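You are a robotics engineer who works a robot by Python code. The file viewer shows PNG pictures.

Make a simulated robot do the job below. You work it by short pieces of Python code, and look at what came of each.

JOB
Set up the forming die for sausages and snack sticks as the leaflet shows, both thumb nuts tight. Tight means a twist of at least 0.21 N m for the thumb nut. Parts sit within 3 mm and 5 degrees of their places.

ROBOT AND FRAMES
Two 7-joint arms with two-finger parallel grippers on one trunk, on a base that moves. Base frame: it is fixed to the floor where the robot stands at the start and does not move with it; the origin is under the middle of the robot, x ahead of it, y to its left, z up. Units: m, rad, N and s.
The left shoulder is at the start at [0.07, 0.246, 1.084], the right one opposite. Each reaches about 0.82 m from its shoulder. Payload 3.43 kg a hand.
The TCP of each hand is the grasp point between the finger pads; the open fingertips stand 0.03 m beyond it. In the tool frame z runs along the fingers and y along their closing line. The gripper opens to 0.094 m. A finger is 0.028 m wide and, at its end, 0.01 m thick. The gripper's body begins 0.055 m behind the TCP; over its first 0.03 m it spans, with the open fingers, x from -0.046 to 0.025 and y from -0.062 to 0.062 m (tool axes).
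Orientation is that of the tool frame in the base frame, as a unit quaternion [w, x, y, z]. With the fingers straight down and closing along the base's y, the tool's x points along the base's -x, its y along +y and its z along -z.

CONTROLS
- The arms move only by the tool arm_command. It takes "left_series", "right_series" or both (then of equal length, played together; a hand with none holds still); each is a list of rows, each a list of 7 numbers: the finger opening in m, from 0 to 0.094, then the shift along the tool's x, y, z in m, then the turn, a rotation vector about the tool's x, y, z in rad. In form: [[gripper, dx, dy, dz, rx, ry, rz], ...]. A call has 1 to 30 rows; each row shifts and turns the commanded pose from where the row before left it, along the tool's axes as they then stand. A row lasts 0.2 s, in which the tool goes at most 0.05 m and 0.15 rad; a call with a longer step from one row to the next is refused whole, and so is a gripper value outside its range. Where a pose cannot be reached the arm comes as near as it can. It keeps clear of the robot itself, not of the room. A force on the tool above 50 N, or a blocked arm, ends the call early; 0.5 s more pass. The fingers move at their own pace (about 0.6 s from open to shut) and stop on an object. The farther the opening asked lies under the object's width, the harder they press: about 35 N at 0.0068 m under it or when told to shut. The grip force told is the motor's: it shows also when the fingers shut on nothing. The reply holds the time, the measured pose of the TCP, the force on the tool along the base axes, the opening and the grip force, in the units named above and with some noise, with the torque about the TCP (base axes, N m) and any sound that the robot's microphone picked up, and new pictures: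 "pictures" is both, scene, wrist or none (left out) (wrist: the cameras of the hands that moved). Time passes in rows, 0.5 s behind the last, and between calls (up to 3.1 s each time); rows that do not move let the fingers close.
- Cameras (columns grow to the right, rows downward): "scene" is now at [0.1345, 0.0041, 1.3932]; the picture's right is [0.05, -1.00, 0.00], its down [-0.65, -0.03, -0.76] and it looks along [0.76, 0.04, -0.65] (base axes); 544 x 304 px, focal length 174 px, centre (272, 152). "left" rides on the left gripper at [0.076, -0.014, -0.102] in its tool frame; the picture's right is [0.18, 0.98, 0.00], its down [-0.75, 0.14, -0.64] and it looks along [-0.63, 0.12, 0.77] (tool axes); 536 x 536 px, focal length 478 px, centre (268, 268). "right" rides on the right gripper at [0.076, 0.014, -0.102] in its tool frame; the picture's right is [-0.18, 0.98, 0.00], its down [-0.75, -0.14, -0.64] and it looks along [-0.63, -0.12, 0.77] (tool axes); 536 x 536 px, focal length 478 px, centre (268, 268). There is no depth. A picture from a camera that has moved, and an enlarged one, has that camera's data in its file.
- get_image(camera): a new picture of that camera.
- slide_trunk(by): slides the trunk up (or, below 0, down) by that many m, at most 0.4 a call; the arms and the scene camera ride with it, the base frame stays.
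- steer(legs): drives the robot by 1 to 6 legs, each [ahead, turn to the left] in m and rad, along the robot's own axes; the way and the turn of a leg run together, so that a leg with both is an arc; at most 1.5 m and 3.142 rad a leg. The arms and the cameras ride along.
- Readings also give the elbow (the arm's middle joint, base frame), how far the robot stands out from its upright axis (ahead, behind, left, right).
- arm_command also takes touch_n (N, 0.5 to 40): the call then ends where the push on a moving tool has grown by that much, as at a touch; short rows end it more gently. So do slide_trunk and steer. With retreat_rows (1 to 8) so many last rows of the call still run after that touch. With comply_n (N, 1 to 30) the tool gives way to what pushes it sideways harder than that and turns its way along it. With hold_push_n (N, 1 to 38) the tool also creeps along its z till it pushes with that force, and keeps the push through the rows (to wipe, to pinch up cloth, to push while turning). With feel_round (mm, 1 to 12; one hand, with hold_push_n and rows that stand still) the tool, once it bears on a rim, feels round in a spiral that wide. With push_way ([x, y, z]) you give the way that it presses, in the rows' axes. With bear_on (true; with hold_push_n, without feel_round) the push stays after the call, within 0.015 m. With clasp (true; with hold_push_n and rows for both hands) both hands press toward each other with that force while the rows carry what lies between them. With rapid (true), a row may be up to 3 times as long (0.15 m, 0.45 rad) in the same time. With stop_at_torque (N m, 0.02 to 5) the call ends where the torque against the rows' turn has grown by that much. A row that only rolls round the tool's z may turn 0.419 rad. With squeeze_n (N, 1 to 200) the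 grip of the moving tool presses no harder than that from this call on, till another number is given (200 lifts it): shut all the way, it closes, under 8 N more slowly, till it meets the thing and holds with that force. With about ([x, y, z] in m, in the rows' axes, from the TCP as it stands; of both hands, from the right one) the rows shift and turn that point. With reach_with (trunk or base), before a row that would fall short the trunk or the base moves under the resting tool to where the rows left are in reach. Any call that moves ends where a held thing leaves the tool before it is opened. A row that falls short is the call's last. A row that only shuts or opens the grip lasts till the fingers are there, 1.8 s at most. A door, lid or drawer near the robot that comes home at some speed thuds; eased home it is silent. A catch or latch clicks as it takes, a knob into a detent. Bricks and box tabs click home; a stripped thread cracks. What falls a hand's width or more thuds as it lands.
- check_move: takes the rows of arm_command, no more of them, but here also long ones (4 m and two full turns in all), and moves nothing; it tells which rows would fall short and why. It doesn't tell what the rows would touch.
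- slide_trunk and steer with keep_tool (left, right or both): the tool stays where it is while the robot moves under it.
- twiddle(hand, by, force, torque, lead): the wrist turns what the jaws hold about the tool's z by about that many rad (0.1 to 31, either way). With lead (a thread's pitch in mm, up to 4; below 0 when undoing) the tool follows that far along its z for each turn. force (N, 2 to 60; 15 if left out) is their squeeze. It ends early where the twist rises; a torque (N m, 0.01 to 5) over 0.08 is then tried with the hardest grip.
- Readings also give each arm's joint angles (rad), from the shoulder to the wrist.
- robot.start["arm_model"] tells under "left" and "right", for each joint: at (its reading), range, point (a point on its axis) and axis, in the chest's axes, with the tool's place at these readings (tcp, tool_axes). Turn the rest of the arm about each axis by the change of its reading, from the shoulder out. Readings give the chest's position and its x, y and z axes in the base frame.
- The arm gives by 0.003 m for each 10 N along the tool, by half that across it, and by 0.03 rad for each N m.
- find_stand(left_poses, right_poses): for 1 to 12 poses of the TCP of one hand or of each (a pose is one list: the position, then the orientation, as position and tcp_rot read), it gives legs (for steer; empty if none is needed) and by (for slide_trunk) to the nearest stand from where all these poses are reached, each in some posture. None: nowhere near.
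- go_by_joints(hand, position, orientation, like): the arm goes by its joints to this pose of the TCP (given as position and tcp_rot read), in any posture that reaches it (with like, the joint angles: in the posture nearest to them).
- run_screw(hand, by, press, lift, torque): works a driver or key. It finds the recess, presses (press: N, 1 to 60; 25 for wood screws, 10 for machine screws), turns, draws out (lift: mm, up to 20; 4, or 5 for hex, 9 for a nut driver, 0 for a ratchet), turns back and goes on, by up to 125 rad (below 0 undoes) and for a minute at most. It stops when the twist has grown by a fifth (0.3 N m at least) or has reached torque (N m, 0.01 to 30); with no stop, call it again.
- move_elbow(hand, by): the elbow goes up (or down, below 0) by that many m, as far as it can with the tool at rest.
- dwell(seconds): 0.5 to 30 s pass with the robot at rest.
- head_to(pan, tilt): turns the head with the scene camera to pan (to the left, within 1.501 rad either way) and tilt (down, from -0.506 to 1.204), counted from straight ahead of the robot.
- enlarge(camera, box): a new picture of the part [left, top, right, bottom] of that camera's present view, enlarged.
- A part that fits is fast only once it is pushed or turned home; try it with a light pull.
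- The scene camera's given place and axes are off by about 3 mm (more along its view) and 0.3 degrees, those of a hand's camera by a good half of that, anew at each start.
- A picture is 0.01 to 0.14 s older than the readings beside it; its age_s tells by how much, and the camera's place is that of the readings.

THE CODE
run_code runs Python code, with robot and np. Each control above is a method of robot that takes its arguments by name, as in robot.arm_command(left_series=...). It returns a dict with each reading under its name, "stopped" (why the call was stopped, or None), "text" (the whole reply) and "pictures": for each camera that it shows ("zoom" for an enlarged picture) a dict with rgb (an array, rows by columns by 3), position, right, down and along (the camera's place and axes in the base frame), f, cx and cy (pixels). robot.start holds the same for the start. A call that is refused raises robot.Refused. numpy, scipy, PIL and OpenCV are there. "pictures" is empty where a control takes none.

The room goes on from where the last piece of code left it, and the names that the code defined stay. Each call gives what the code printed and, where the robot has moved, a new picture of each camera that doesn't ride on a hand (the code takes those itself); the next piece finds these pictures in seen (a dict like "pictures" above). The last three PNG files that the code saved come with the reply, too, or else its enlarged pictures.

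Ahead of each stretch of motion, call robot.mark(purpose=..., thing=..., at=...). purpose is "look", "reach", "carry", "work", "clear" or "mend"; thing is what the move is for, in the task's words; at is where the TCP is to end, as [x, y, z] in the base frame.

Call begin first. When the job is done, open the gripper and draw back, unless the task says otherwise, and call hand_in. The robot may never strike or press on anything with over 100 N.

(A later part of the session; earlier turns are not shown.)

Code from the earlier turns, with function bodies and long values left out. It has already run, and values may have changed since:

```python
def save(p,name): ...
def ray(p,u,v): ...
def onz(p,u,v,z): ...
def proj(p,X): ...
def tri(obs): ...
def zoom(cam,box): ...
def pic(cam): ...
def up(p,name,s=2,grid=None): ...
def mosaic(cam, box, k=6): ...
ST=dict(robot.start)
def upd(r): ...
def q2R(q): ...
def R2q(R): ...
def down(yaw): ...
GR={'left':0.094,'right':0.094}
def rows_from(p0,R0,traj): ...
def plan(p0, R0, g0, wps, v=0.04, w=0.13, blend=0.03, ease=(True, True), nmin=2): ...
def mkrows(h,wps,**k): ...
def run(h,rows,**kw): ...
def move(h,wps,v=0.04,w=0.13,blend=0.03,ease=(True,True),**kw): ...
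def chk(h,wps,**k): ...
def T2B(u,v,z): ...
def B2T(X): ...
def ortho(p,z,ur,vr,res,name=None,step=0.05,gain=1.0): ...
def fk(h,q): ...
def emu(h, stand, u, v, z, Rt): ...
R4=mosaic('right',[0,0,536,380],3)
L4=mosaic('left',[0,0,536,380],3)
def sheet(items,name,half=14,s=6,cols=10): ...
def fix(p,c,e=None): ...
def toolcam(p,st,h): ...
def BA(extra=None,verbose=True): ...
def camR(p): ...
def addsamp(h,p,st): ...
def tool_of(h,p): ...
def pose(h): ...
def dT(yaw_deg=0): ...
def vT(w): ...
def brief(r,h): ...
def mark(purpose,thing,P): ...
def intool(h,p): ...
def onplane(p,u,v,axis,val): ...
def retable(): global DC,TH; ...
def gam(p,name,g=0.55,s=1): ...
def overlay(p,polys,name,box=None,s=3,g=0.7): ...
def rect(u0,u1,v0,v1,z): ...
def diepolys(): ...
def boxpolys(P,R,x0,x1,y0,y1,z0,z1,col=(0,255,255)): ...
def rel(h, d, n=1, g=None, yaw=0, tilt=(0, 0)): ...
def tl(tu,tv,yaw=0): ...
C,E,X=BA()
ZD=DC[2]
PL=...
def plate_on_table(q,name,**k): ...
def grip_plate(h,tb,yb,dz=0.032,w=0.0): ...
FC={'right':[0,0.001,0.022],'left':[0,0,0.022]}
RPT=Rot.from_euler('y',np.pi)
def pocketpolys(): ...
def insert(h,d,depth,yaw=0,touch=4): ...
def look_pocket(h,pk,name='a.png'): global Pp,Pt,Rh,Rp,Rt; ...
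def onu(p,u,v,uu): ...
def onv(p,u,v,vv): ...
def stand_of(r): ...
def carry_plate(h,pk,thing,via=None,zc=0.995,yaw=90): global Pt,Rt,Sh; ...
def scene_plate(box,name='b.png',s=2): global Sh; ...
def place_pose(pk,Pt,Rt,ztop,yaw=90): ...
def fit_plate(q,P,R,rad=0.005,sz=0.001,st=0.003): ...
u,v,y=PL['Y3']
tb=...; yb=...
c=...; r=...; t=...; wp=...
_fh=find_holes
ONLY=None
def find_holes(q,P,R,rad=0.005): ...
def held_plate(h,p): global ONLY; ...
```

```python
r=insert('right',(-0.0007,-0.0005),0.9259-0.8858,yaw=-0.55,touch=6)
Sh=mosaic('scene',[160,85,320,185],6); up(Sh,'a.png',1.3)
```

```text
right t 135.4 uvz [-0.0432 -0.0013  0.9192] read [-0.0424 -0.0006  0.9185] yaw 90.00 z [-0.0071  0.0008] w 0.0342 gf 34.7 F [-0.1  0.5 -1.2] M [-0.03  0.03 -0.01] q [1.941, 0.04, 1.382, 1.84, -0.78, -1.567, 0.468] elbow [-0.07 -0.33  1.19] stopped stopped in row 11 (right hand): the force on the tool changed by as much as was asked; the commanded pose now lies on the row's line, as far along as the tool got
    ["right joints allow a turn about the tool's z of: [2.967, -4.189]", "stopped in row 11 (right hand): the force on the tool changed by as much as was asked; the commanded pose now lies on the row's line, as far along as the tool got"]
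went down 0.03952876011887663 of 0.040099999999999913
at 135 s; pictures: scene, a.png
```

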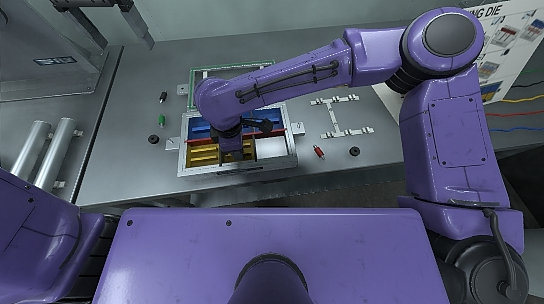

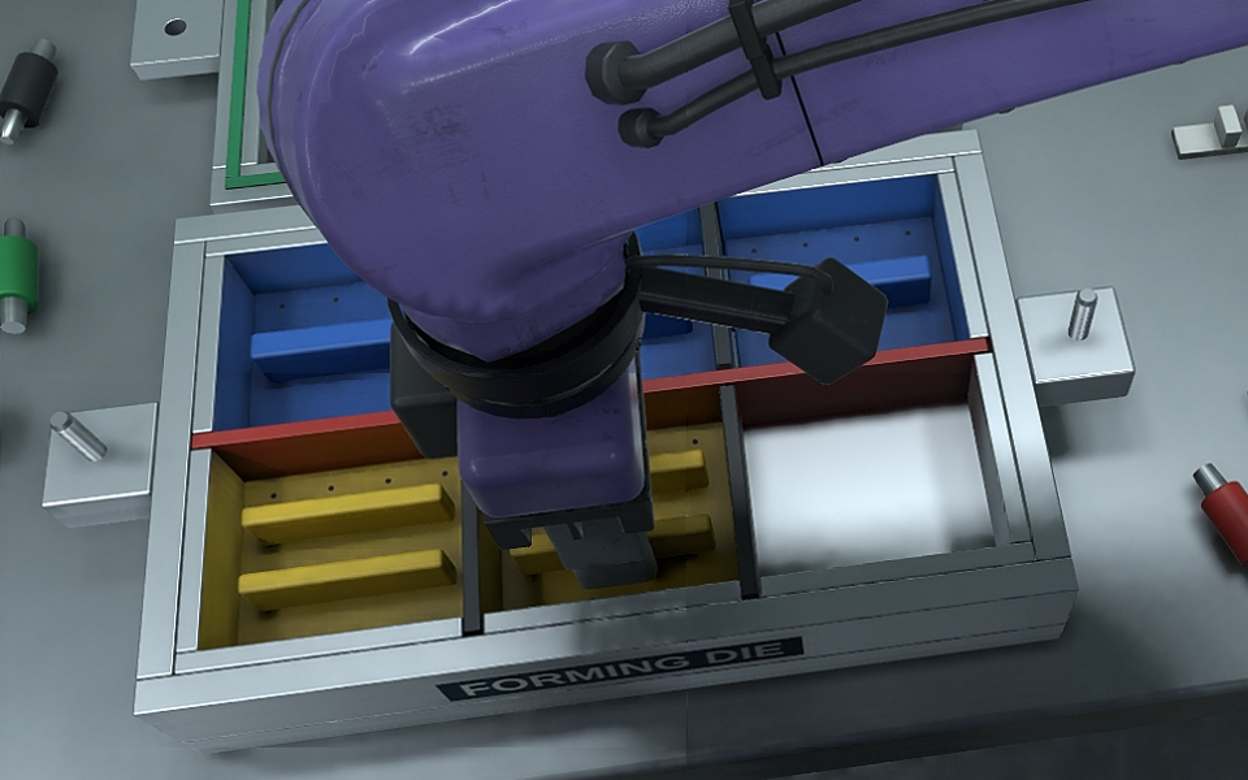

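```python
t=B2T(pose('right')[0])
mark('clear','second yellow plate',T2B(t[0],t[1],0.99))
r=run('right',[[0.042,0,0,0,0,0,0]])
u,v,y=PL['Y1']
mark('reach','third yellow plate',T2B(u,v,0.90))
wp=[(T2B(t[0],t[1],0.97),),(T2B(t[0],t[1],0.995),),(T2B(0.17,-0.24,0.99),tl(-0.002,0,30),0.056),(T2B(u,v,0.97),tl(-0.002,0,y),0.056),(T2B(u,v,0.927),)]
c=chk('right',wp)
if 'every row is in reach' in c['text']:
    r=move('right',wp,v=0.04,blend=0.06)
    Rh=mosaic('right',[0,0,536,380],3); addsamp('right',Rh,ST); gam(Rh,'a.png',0.8,0.6)
    ONLY=[0,1,2,3,4]; tb,yb=plate_on_table(fix(Rh,'right'),'Y1',sz=0.002); ONLY=None
    SF=mosaic('scene',[130,45,380,185],6); up(SF,'b.png',1.1)
    LF=mosaic('left',[0,0,536,380],3); gam(LF,'c.png',0.8,1); addsamp('left',LF,ST)
```

```text
right t 136.1 uvz [-0.0432 -0.0012  0.9194] read [-0.0424 -0.0006  0.9186] yaw 89.99 z [-0.0069  0.0012] w 0.0424 gf 0.1 F [-0.2  0.1 -0.2] M [0.01 0.05 0.  ] q [1.941, 0.04, 1.382, 1.84, -0.78, -1.566, 0.468] elbow [-0.07 -0.33  1.19] stopped None
    ['left_mean force: [-0.09, 0.26, -0.13]', 'right_mean force: [0.07, 0.03, -0.46]', "right joints allow a turn about the tool's z of: [2.967, -4.189]"]
18 every row is in reach
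right t 140.0 uvz [ 0.2324 -0.4065  0.9264] read [ 0.2329 -0.4057  0.9266] yaw 2.71 z [-0.0071  0.0004] w 0.0564 gf 0.0 F [ 0.6  0.4 -0.7] M [ 0.02  0.02 -0.02] q [1.885, 0.475, 1.018, 0.949, -0.576, -1.717, 0.695] elbow [-0.1  -0.45  1.15] stopped None
    ["right joints allow a turn about the tool's z of: [2.793, -4.014]"]
holes [0, 1, 2, 3, 4] rms 0.21 shift [ 1.1 -0.1  0.3 -1.  -0.2  0.5]
Y1 [ 0.234  -0.4042  0.8677] yaw 2.78
at 140 s; pictures: scene, a.png, b.png, c.png
```

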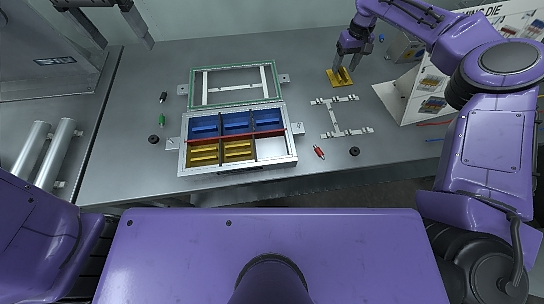

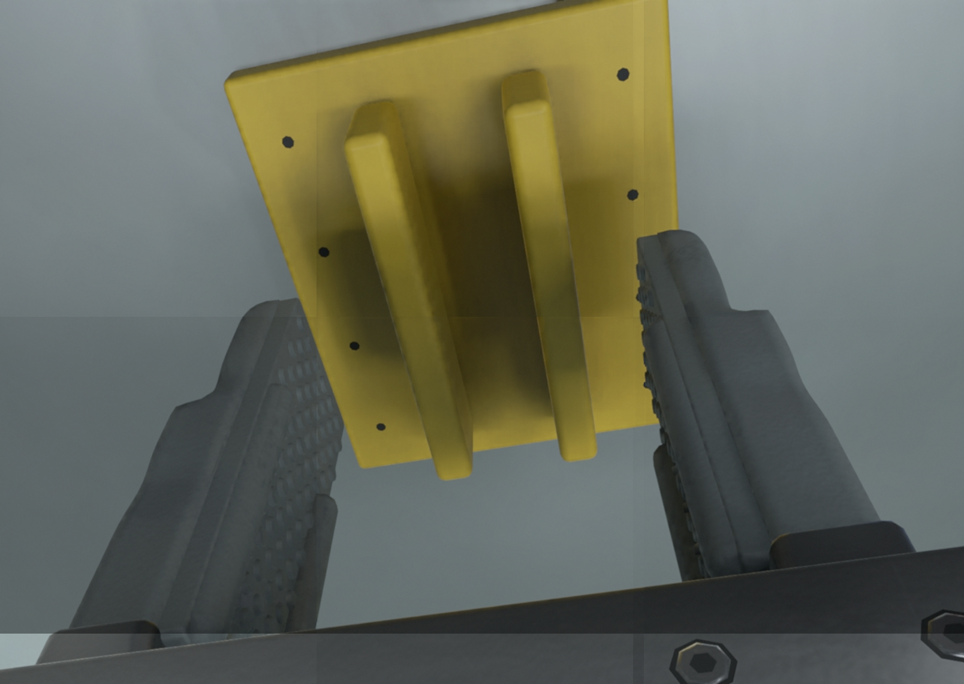

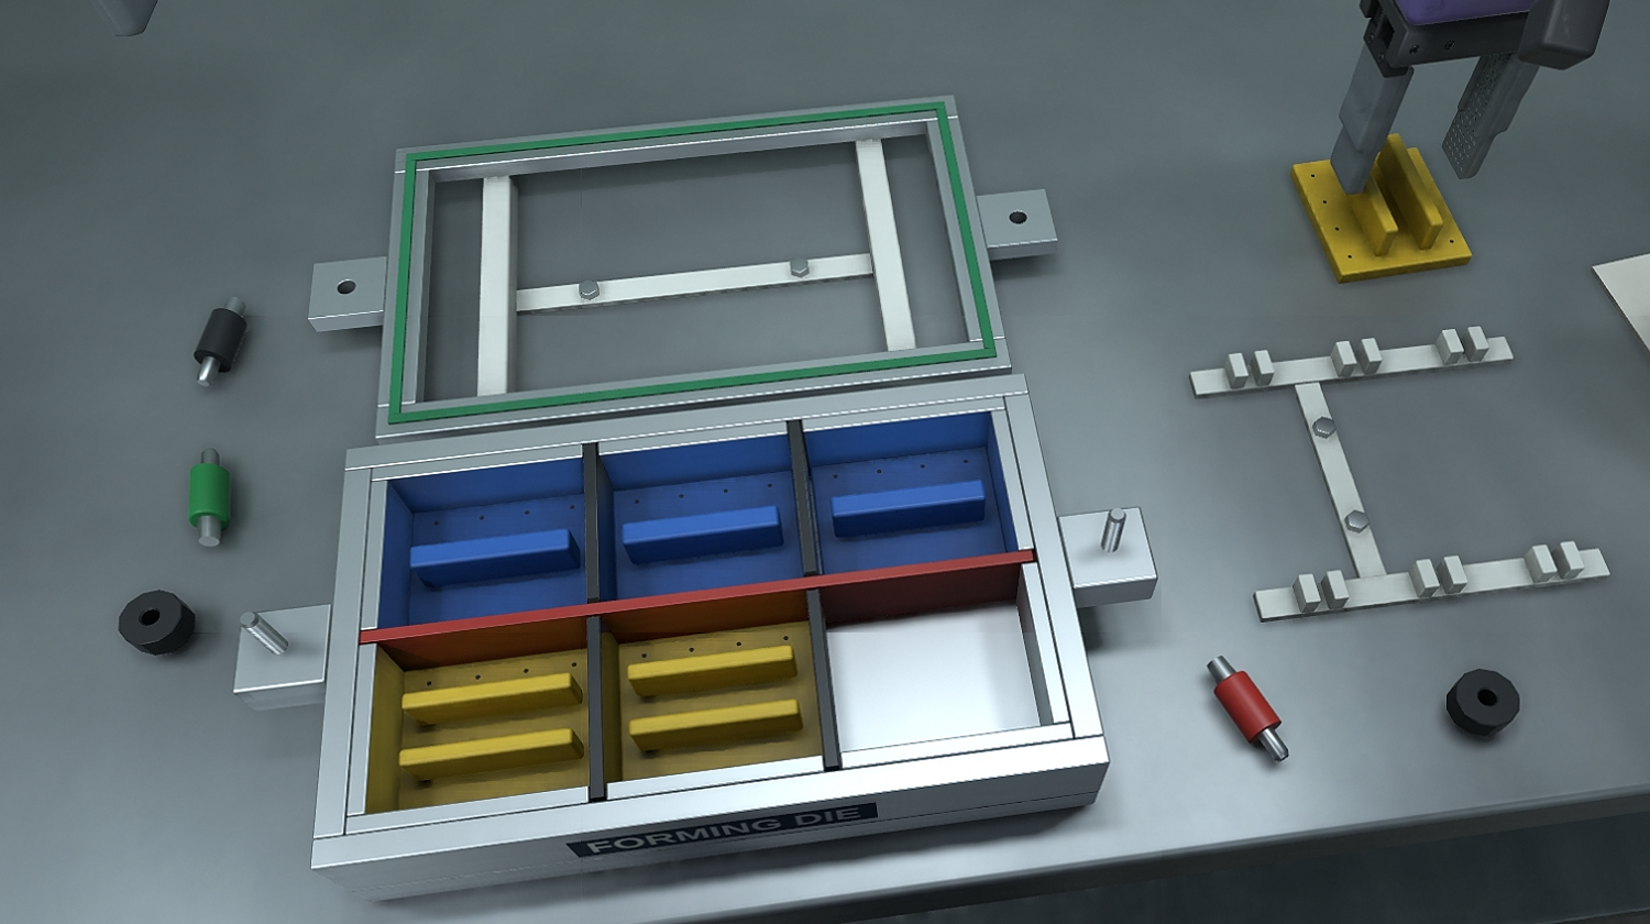

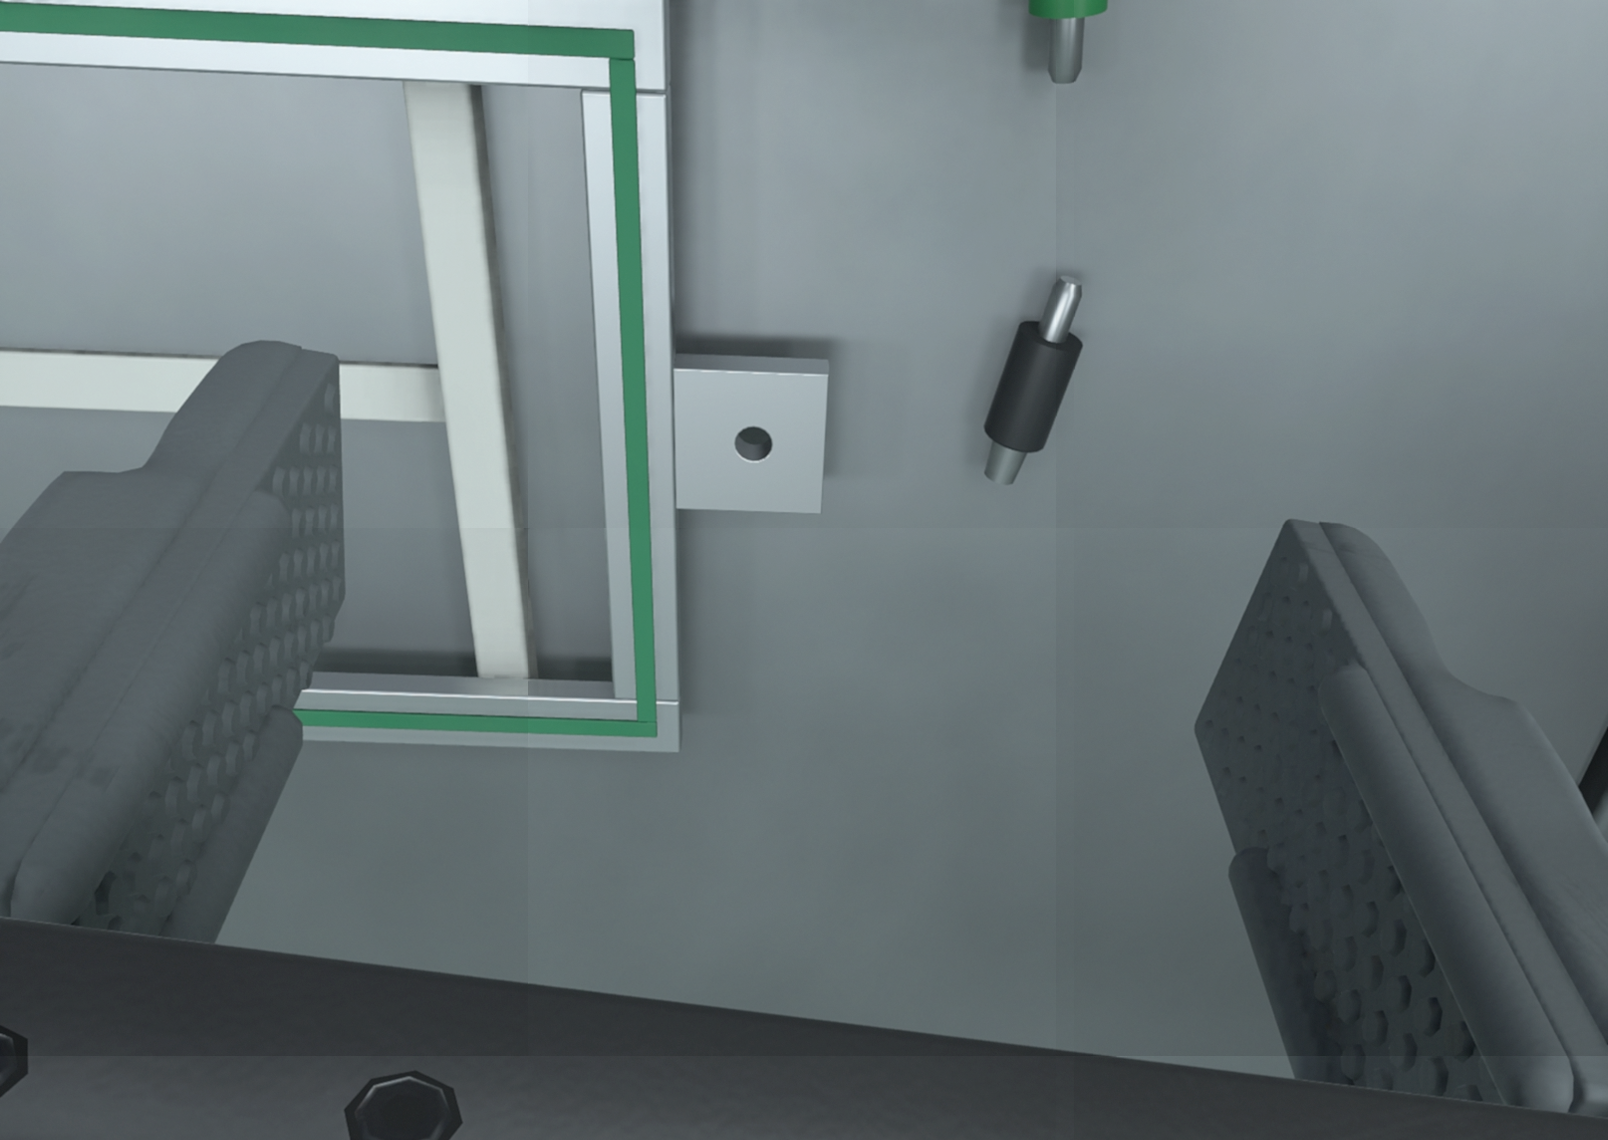

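```python
r=grip_plate('right',tb,yb,dz=0.0325)
if 0.031<r['right_width']<0.037:
    r=carry_plate('right','FR','third yellow plate',via=[(T2B(0.16,-0.26,0.99),tl(0,0,33))])
    if r: look_pocket('right','FR'); scene_plate([210,85,330,185])
```

```text
d [ 0.0017  0.0012 -0.0262] 0.07083755588502072
right t 141.8 uvz [ 0.232  -0.4043  0.9004] read [ 0.234  -0.4039  0.8997] yaw 2.70 z [-0.008  -0.0002] w 0.034 gf 34.9 F [0.3 0.1 0.5] M [-0.01  0.   -0.05] q [1.845, 0.463, 1.0, 0.944, -0.602, -1.653, 0.667] elbow [-0.1  -0.45  1.14] stopped None
    ['left_mean force: [-0.2, -0.19, 0.19]', 'right_mean force: [-0.07, 0.03, 0.11]', "right joints allow a turn about the tool's z of: [2.793, -3.84]"]
holes [0, 1, 2, 3] rms 0.14 shift [ 0.3  0.2 -0.1  0.7 -3.2  0.2]
in tool [0.0003 0.0012 0.0319] [ 0.0007 -0.0032  0.0002]
17 every row is in reach
right t 146.0 uvz [-0.04   -0.0954  0.956 ] read [-0.0402 -0.0952  0.9555] yaw 89.86 z [ 0.0046 -0.0056] w 0.034 gf 35.1 F [ 0.6  1.1 -2.2] M [-0.05 -0.01 -0.01] q [2.035, 0.377, 1.379, 2.075, -0.712, -1.63, 0.393] elbow [-0.1  -0.42  1.2 ] stopped None
    ["right joints allow a turn about the tool's z of: [3.665, -4.189]"]
holes [0, 1, 2, 3] rms 0.13 shift [ 0.3  0.3 -0.2  0.4 -3.9  0.1]
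in tool [0.0003 0.0013 0.0318] [ 0.0004 -0.0039  0.0001]
plate [-0.0411 -0.0959  0.9242] long axis [ 0.0026  1.     -0.0017] normal [-0.005   0.0017  1.    ]
holes [1, 3, 5, 6, 7] rms 0.21 shift [ 0.3  0.4 -0.  -0.2  0.3  1.2]
scene says [-0.0407 -0.0956  0.9241] [ 0.0014  1.     -0.0018]
at 146 s; pictures: scene, a.png, b.png
```

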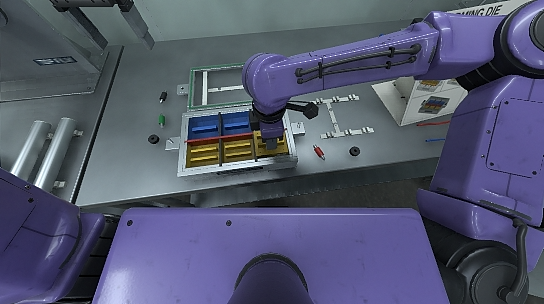

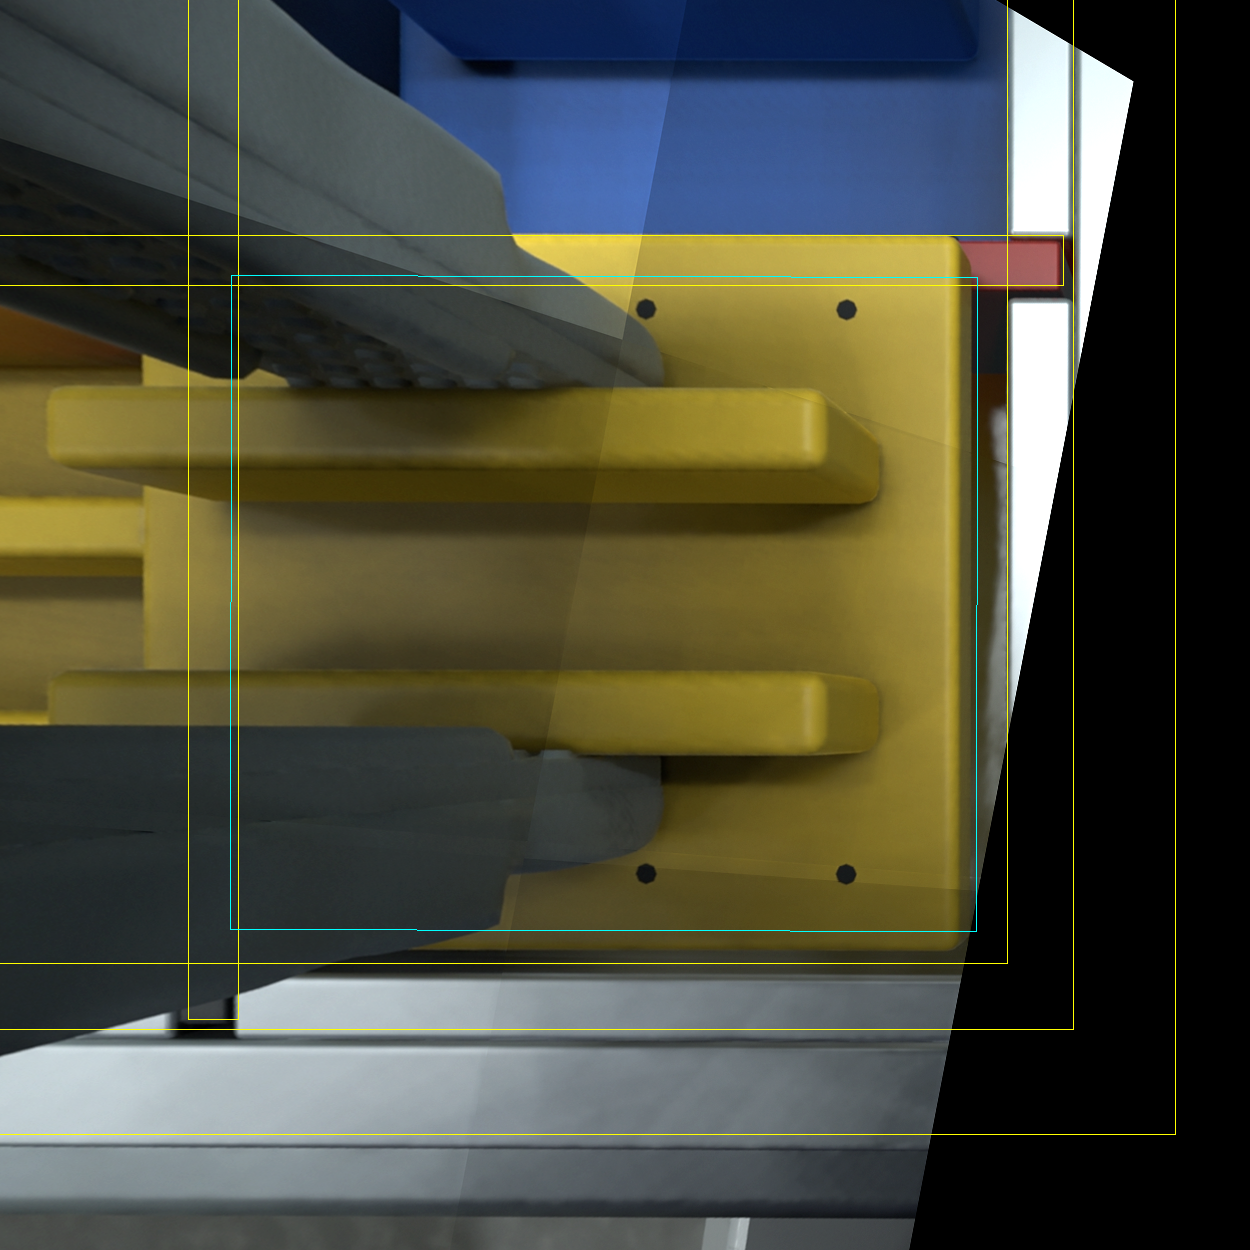

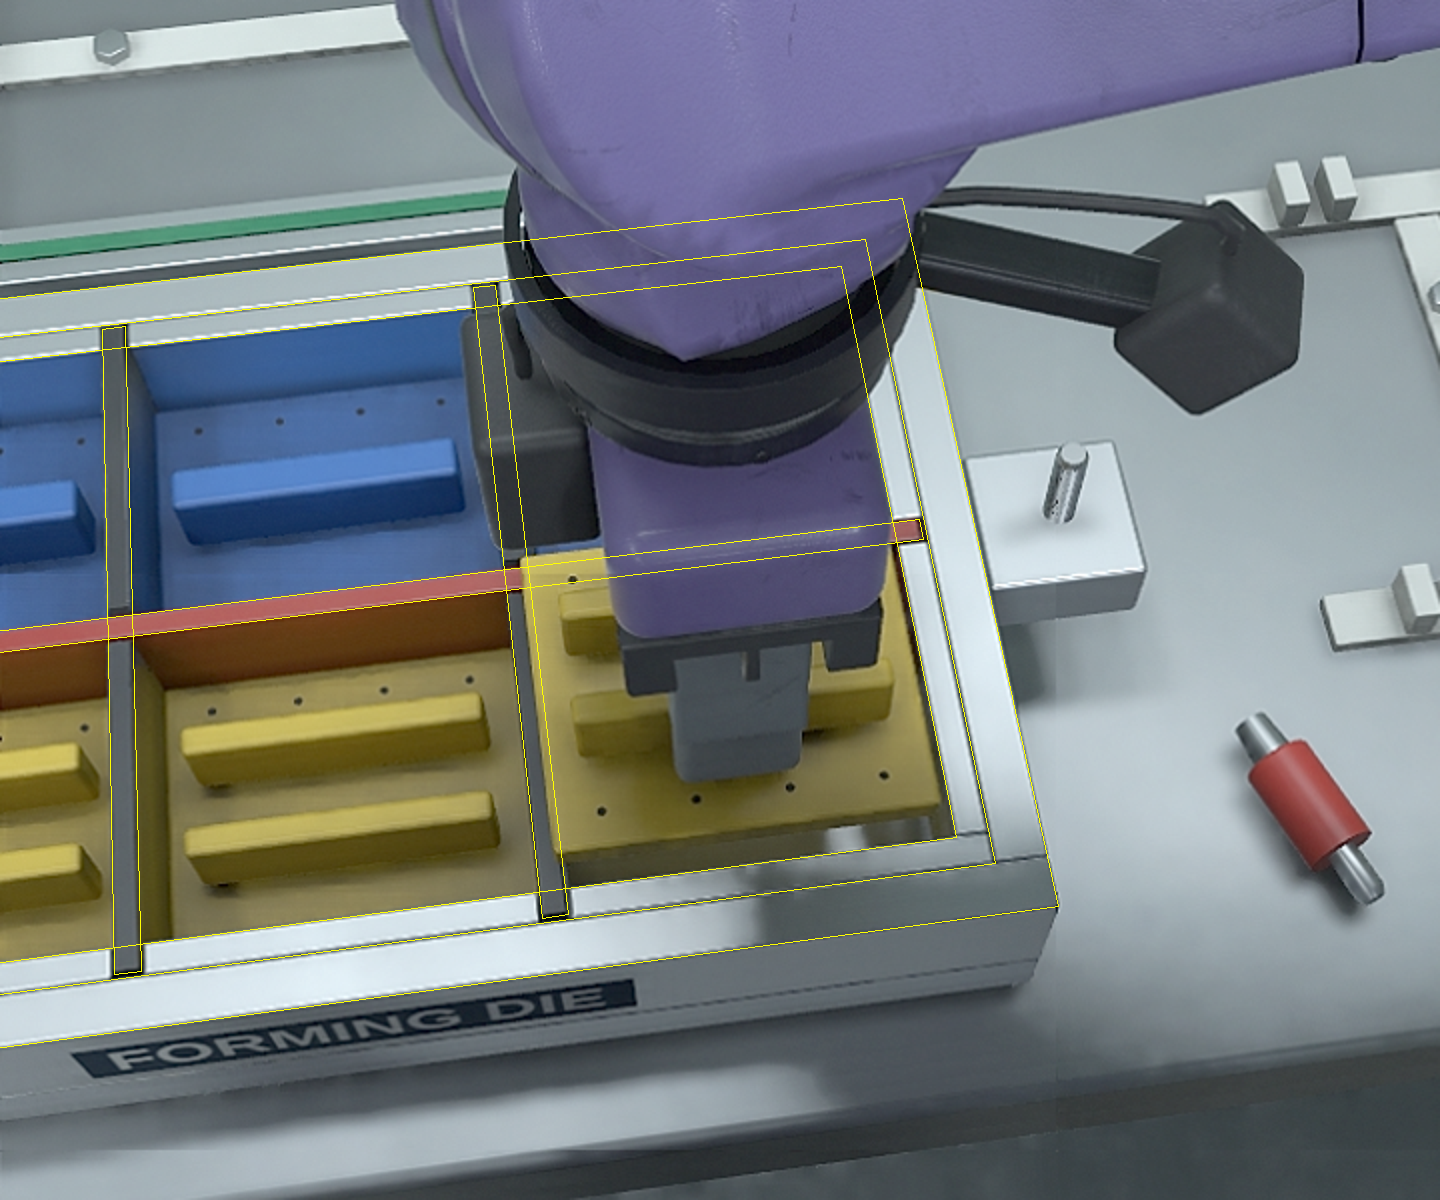

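```python
r=insert('right',(-0.0032,-0.0022),0.9242-0.886,yaw=0.1,touch=6)
Sh=mosaic('scene',[160,85,320,185],6); up(Sh,'a.png',1.3)
sf=fix(SF,'scene')
ortho(sf,X['fhL'][2],(0.1,0.37),(-0.23,0.23),0.00027,'b.png',step=0.02)
ortho(fix(L4,'left',E['L4']),X['fhL'][2],(0.1,0.37),(0.08,0.23),0.0002,'c.png',step=0.01)
for k in('fhL','fhR','studL','studR','nutL','nutR'): print(k,B2T(X[k]))
```

```text
right t 149.0 uvz [-0.0432 -0.0997  0.918 ] read [-0.0432 -0.0981  0.9196] yaw 89.82 z [ 0.0063 -0.0053] w 0.034 gf 34.9 F [-0.3  0.  -1.1] M [-0.01 -0.02 -0.01] q [1.967, 0.372, 1.33, 2.108, -0.834, -1.569, 0.408] elbow [-0.09 -0.42  1.19] stopped stopped in row 11 (right hand): the force on the tool changed by as much as was asked; the commanded pose now lies on the row's line, as far along as the tool got
    ["right joints allow a turn about the tool's z of: [3.84, -4.189]", "stopped in row 11 (right hand): the force on the tool changed by as much as was asked; the commanded pose now lies on the row's line, as far along as the tool got"]
went down 0.03804892539712279 of 0.03820000000000001
fhL [0.2365 0.1856 0.8854]
fhR [ 0.2369 -0.1861  0.8855]
studL [-0.0002  0.1856  0.9381]
studR [-0.0001 -0.1859  0.9381]
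nutL [0.0465 0.269  0.8766]
nutR [-0.0845 -0.3532  0.8766]
at 149 s; pictures: scene, a.png, b.png, c.png
```

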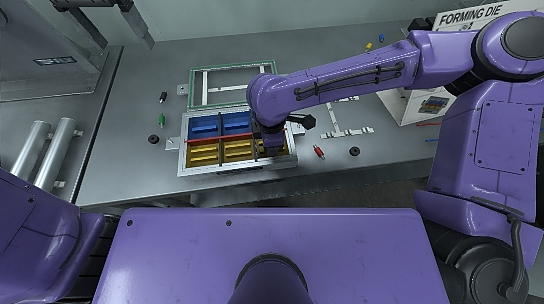

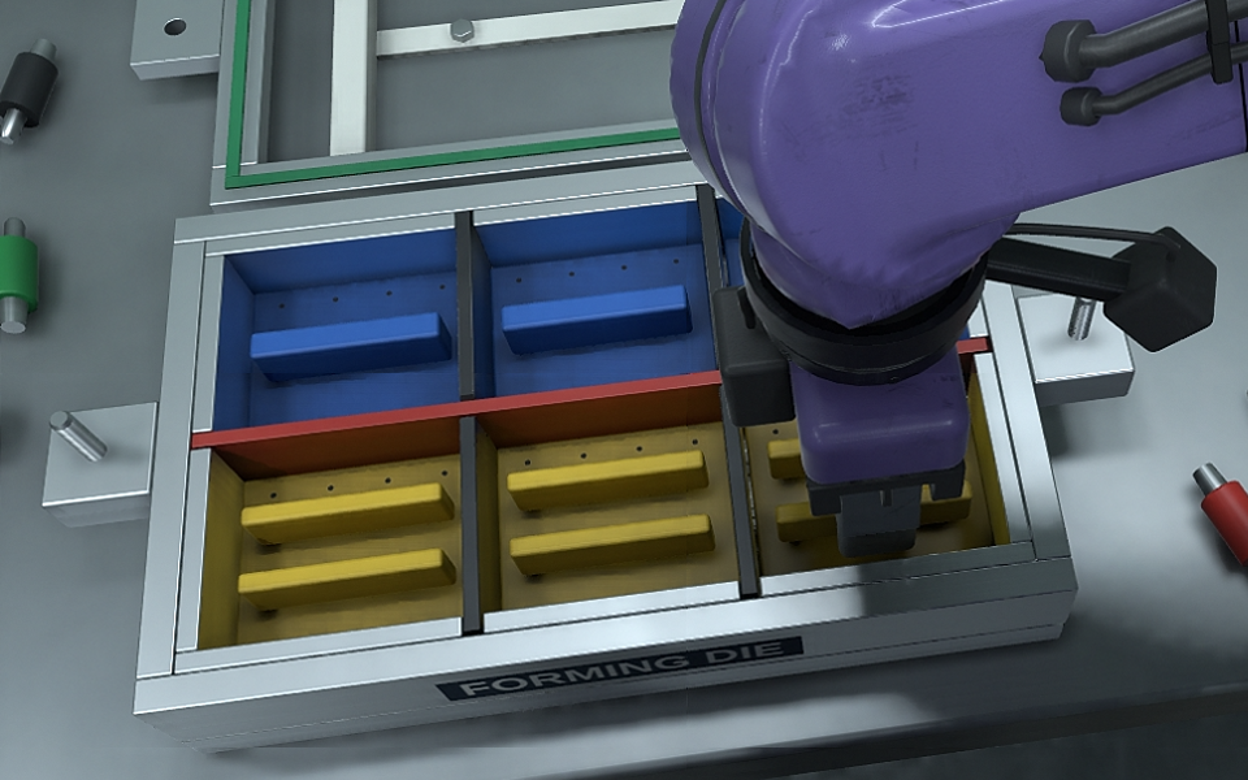

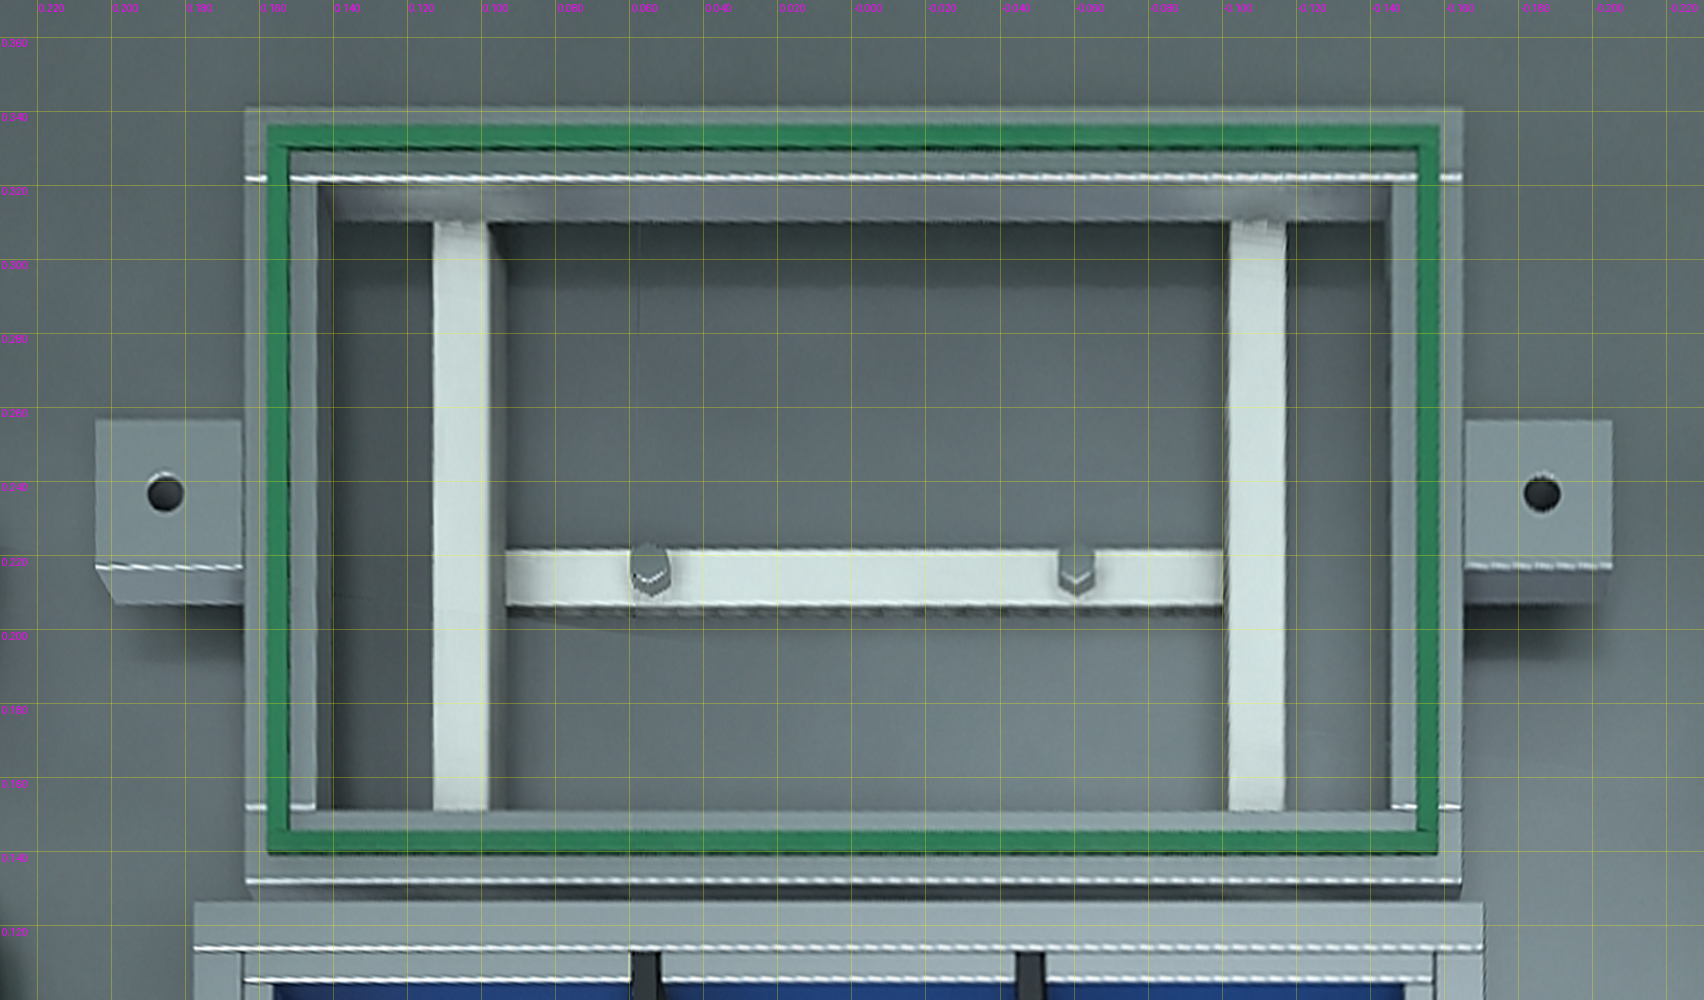

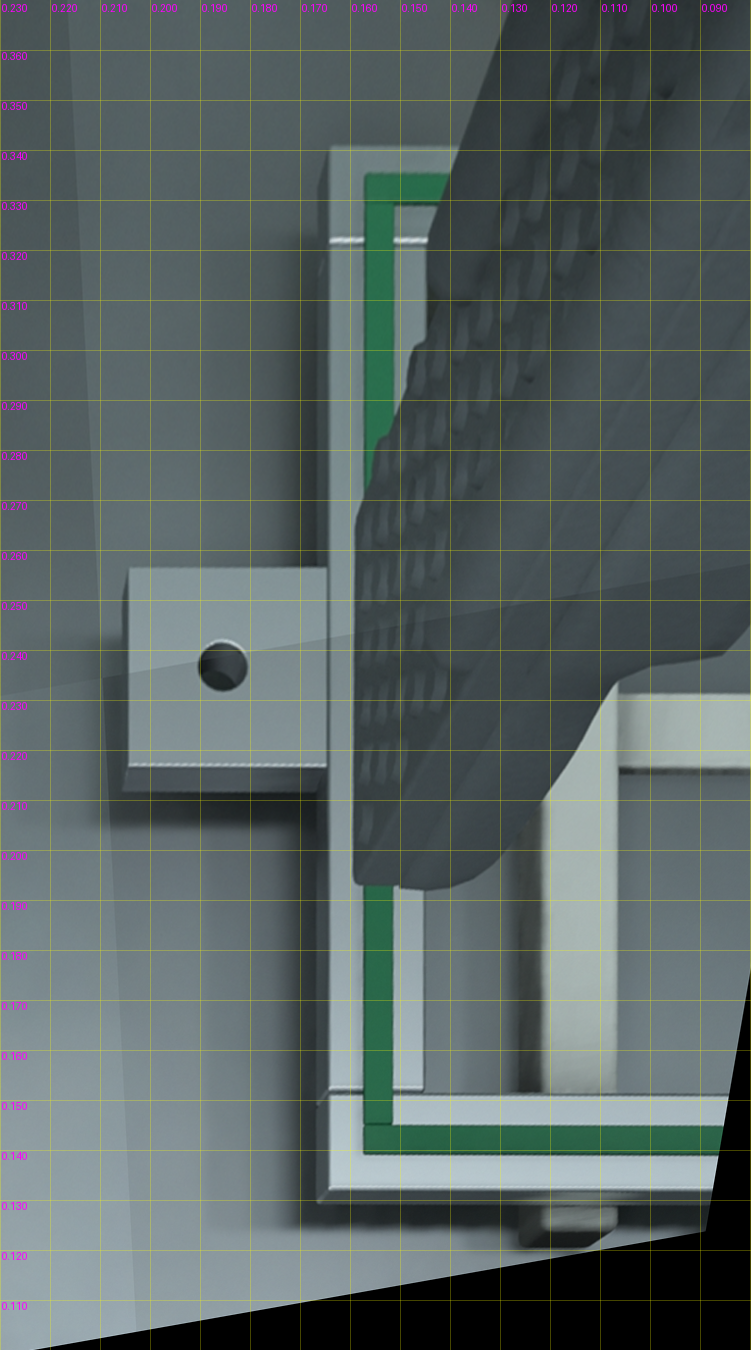

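```python
addsamp('left',pic('left'),ST)
t=intool('left',LF); c=np.array([onz(t,*x,0.03) for x in [(338,357),(344,600),(1287,520),(1196,728)]]); print(c,c.mean(0))
t=intool('right',R4); c=np.array([onz(t,*x,0.03) for x in [(325,529),(417,733),(1259,366),(1256,610)]]); print(c,c.mean(0))
def move2(wl,wr,v=0.04,w=0.13,blend=0.03,check=False,**kw):
    pl,Rl=pose('left');pr,Rr=pose('right')
    n=max(len(plan(pl,Rl,GR['left'],wl,v=v,w=w,blend=blend)),len(plan(pr,Rr,GR['right'],wr,v=v,w=w,blend=blend)))
    L=rows_from(pl,Rl,plan(pl,Rl,GR['left'],wl,v=v,w=w,blend=blend,nmin=n)); Rw=rows_from(pr,Rr,plan(pr,Rr,GR['right'],wr,v=v,w=w,blend=blend,nmin=n))
    if check:
        r=robot.check_move(left_series=L,right_series=Rw); print(n,r['text']); return r
    return run2(L,Rw,**kw)
def run2(L,Rw,**kw):
    r=upd(robot.arm_command(left_series=L,right_series=Rw,**kw)); GR['left']=L[-1][0];GR['right']=Rw[-1][0]
    brief(r,'left');brief(r,'right'); return r
t=B2T(pose('right')[0])
hl,hr=B2T(X['fhL']),B2T(X['fhR'])
wl=[(T2B(hl[0],hl[1],1.0),tl(0,0,-90),0.062),(T2B(hl[0],hl[1],0.935),)]
wr=[(T2B(t[0],t[1],0.97),),(T2B(t[0],t[1],0.995),),(T2B(hr[0],hr[1],0.985),tl(0.002,-0.002,90),0.062),(T2B(hr[0],hr[1],0.935),)]
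c=move2(wl+[(T2B(hl[0],hl[1],0.905),),(T2B(hl[0],hl[1],1.0),),(T2B(0,hl[1],1.0),),(T2B(0,hl[1],0.94),)],wr+[(T2B(hr[0],hr[1],0.905),),(T2B(hr[0],hr[1],1.0),),(T2B(0,hr[1],1.0),),(T2B(0,hr[1],0.94),)],check=True)
```

```text
[[ 0.0155 -0.048   0.03  ]
 [-0.0118 -0.048   0.03  ]
 [ 0.0155  0.0474  0.03  ]
 [-0.0116  0.0477  0.03  ]] [ 0.0019 -0.0002  0.03  ]
[[ 0.0135 -0.0468  0.03  ]
 [-0.0138 -0.0469  0.03  ]
 [ 0.0133  0.0492  0.03  ]
 [-0.0149  0.0492  0.03  ]] [-0.0005  0.0012  0.03  ]
26 every row is in reach
at 149 s; pictures: scene
```

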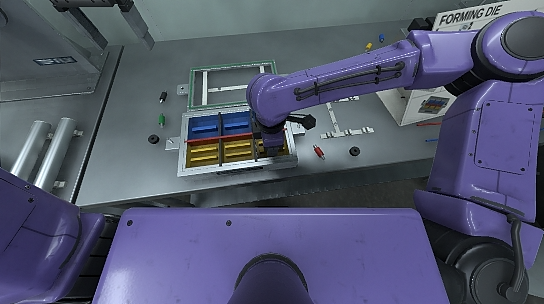

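```python
FC['left']=[0.0019,-0.0002,0.025]; FC['right']=[0,0.0012,0.025]
mark('clear','third yellow plate',T2B(t[0],t[1],0.99))
r=run('right',[[0.042,0,0,0,0,0,0]])
mark('reach','frame',T2B(hr[0],hr[1],0.908))
r=move2(wl,wr)
LE=mosaic('left',[0,0,536,380],3); gam(LE,'a.png',0.9,1); addsamp('left',LE,ST)
RE=mosaic('right',[0,0,536,380],3); gam(RE,'b.png',0.9,1); addsamp('right',RE,ST)
SE=mosaic('scene',[130,45,330,185],6); up(SE,'c.png',1.3)
```

```text
right t 149.6 uvz [-0.043  -0.0997  0.9179] read [-0.0431 -0.098   0.9196] yaw 89.82 z [ 0.0065 -0.0048] w 0.0423 gf 0.0 F [ 0.3 -0.  -0.3] M [ 0.02 -0.01 -0.01] q [1.967, 0.372, 1.33, 2.108, -0.836, -1.569, 0.407] elbow [-0.09 -0.42  1.19] stopped None
    ['left_mean force: [-0.07, -0.55, 0.09]', 'right_mean force: [0.06, -0.14, -0.2]', "right joints allow a turn about the tool's z of: [3.84, -4.189]"]
left t 153.1 uvz [0.2366 0.1867 0.9357] read [0.2372 0.1853 0.9343] yaw -90.07 z [-0.0034  0.0009] w 0.062 gf 0.0 F [-0.4 -0.8  0.6] M [-0.01  0.01  0.01] q [2.445, 0.257, 0.044, 1.449, 0.058, -1.18, -1.093] elbow [-0.06  0.22  1.28] stopped None
    ["left joints allow a turn about the tool's z of: [2.443, -4.538]", "right joints allow a turn about the tool's z of: [3.84, -2.793]"]
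right t 153.1 uvz [ 0.2376 -0.1854  0.9344] read [ 0.2366 -0.1858  0.9344] yaw 89.87 z [ 0.0028 -0.0015] w 0.0622 gf 0.1 F [0.6 0.1 0. ] M [ 0.03 -0.01  0.  ] q [1.738, 0.115, 1.374, 0.883, -0.737, -1.868, -0.37] elbow [-0.06 -0.35  1.13] stopped None
    ["left joints allow a turn about the tool's z of: [2.443, -4.538]", "right joints allow a turn about the tool's z of: [3.84, -2.793]"]
at 153 s; pictures: scene, a.png, b.png, c.png
```

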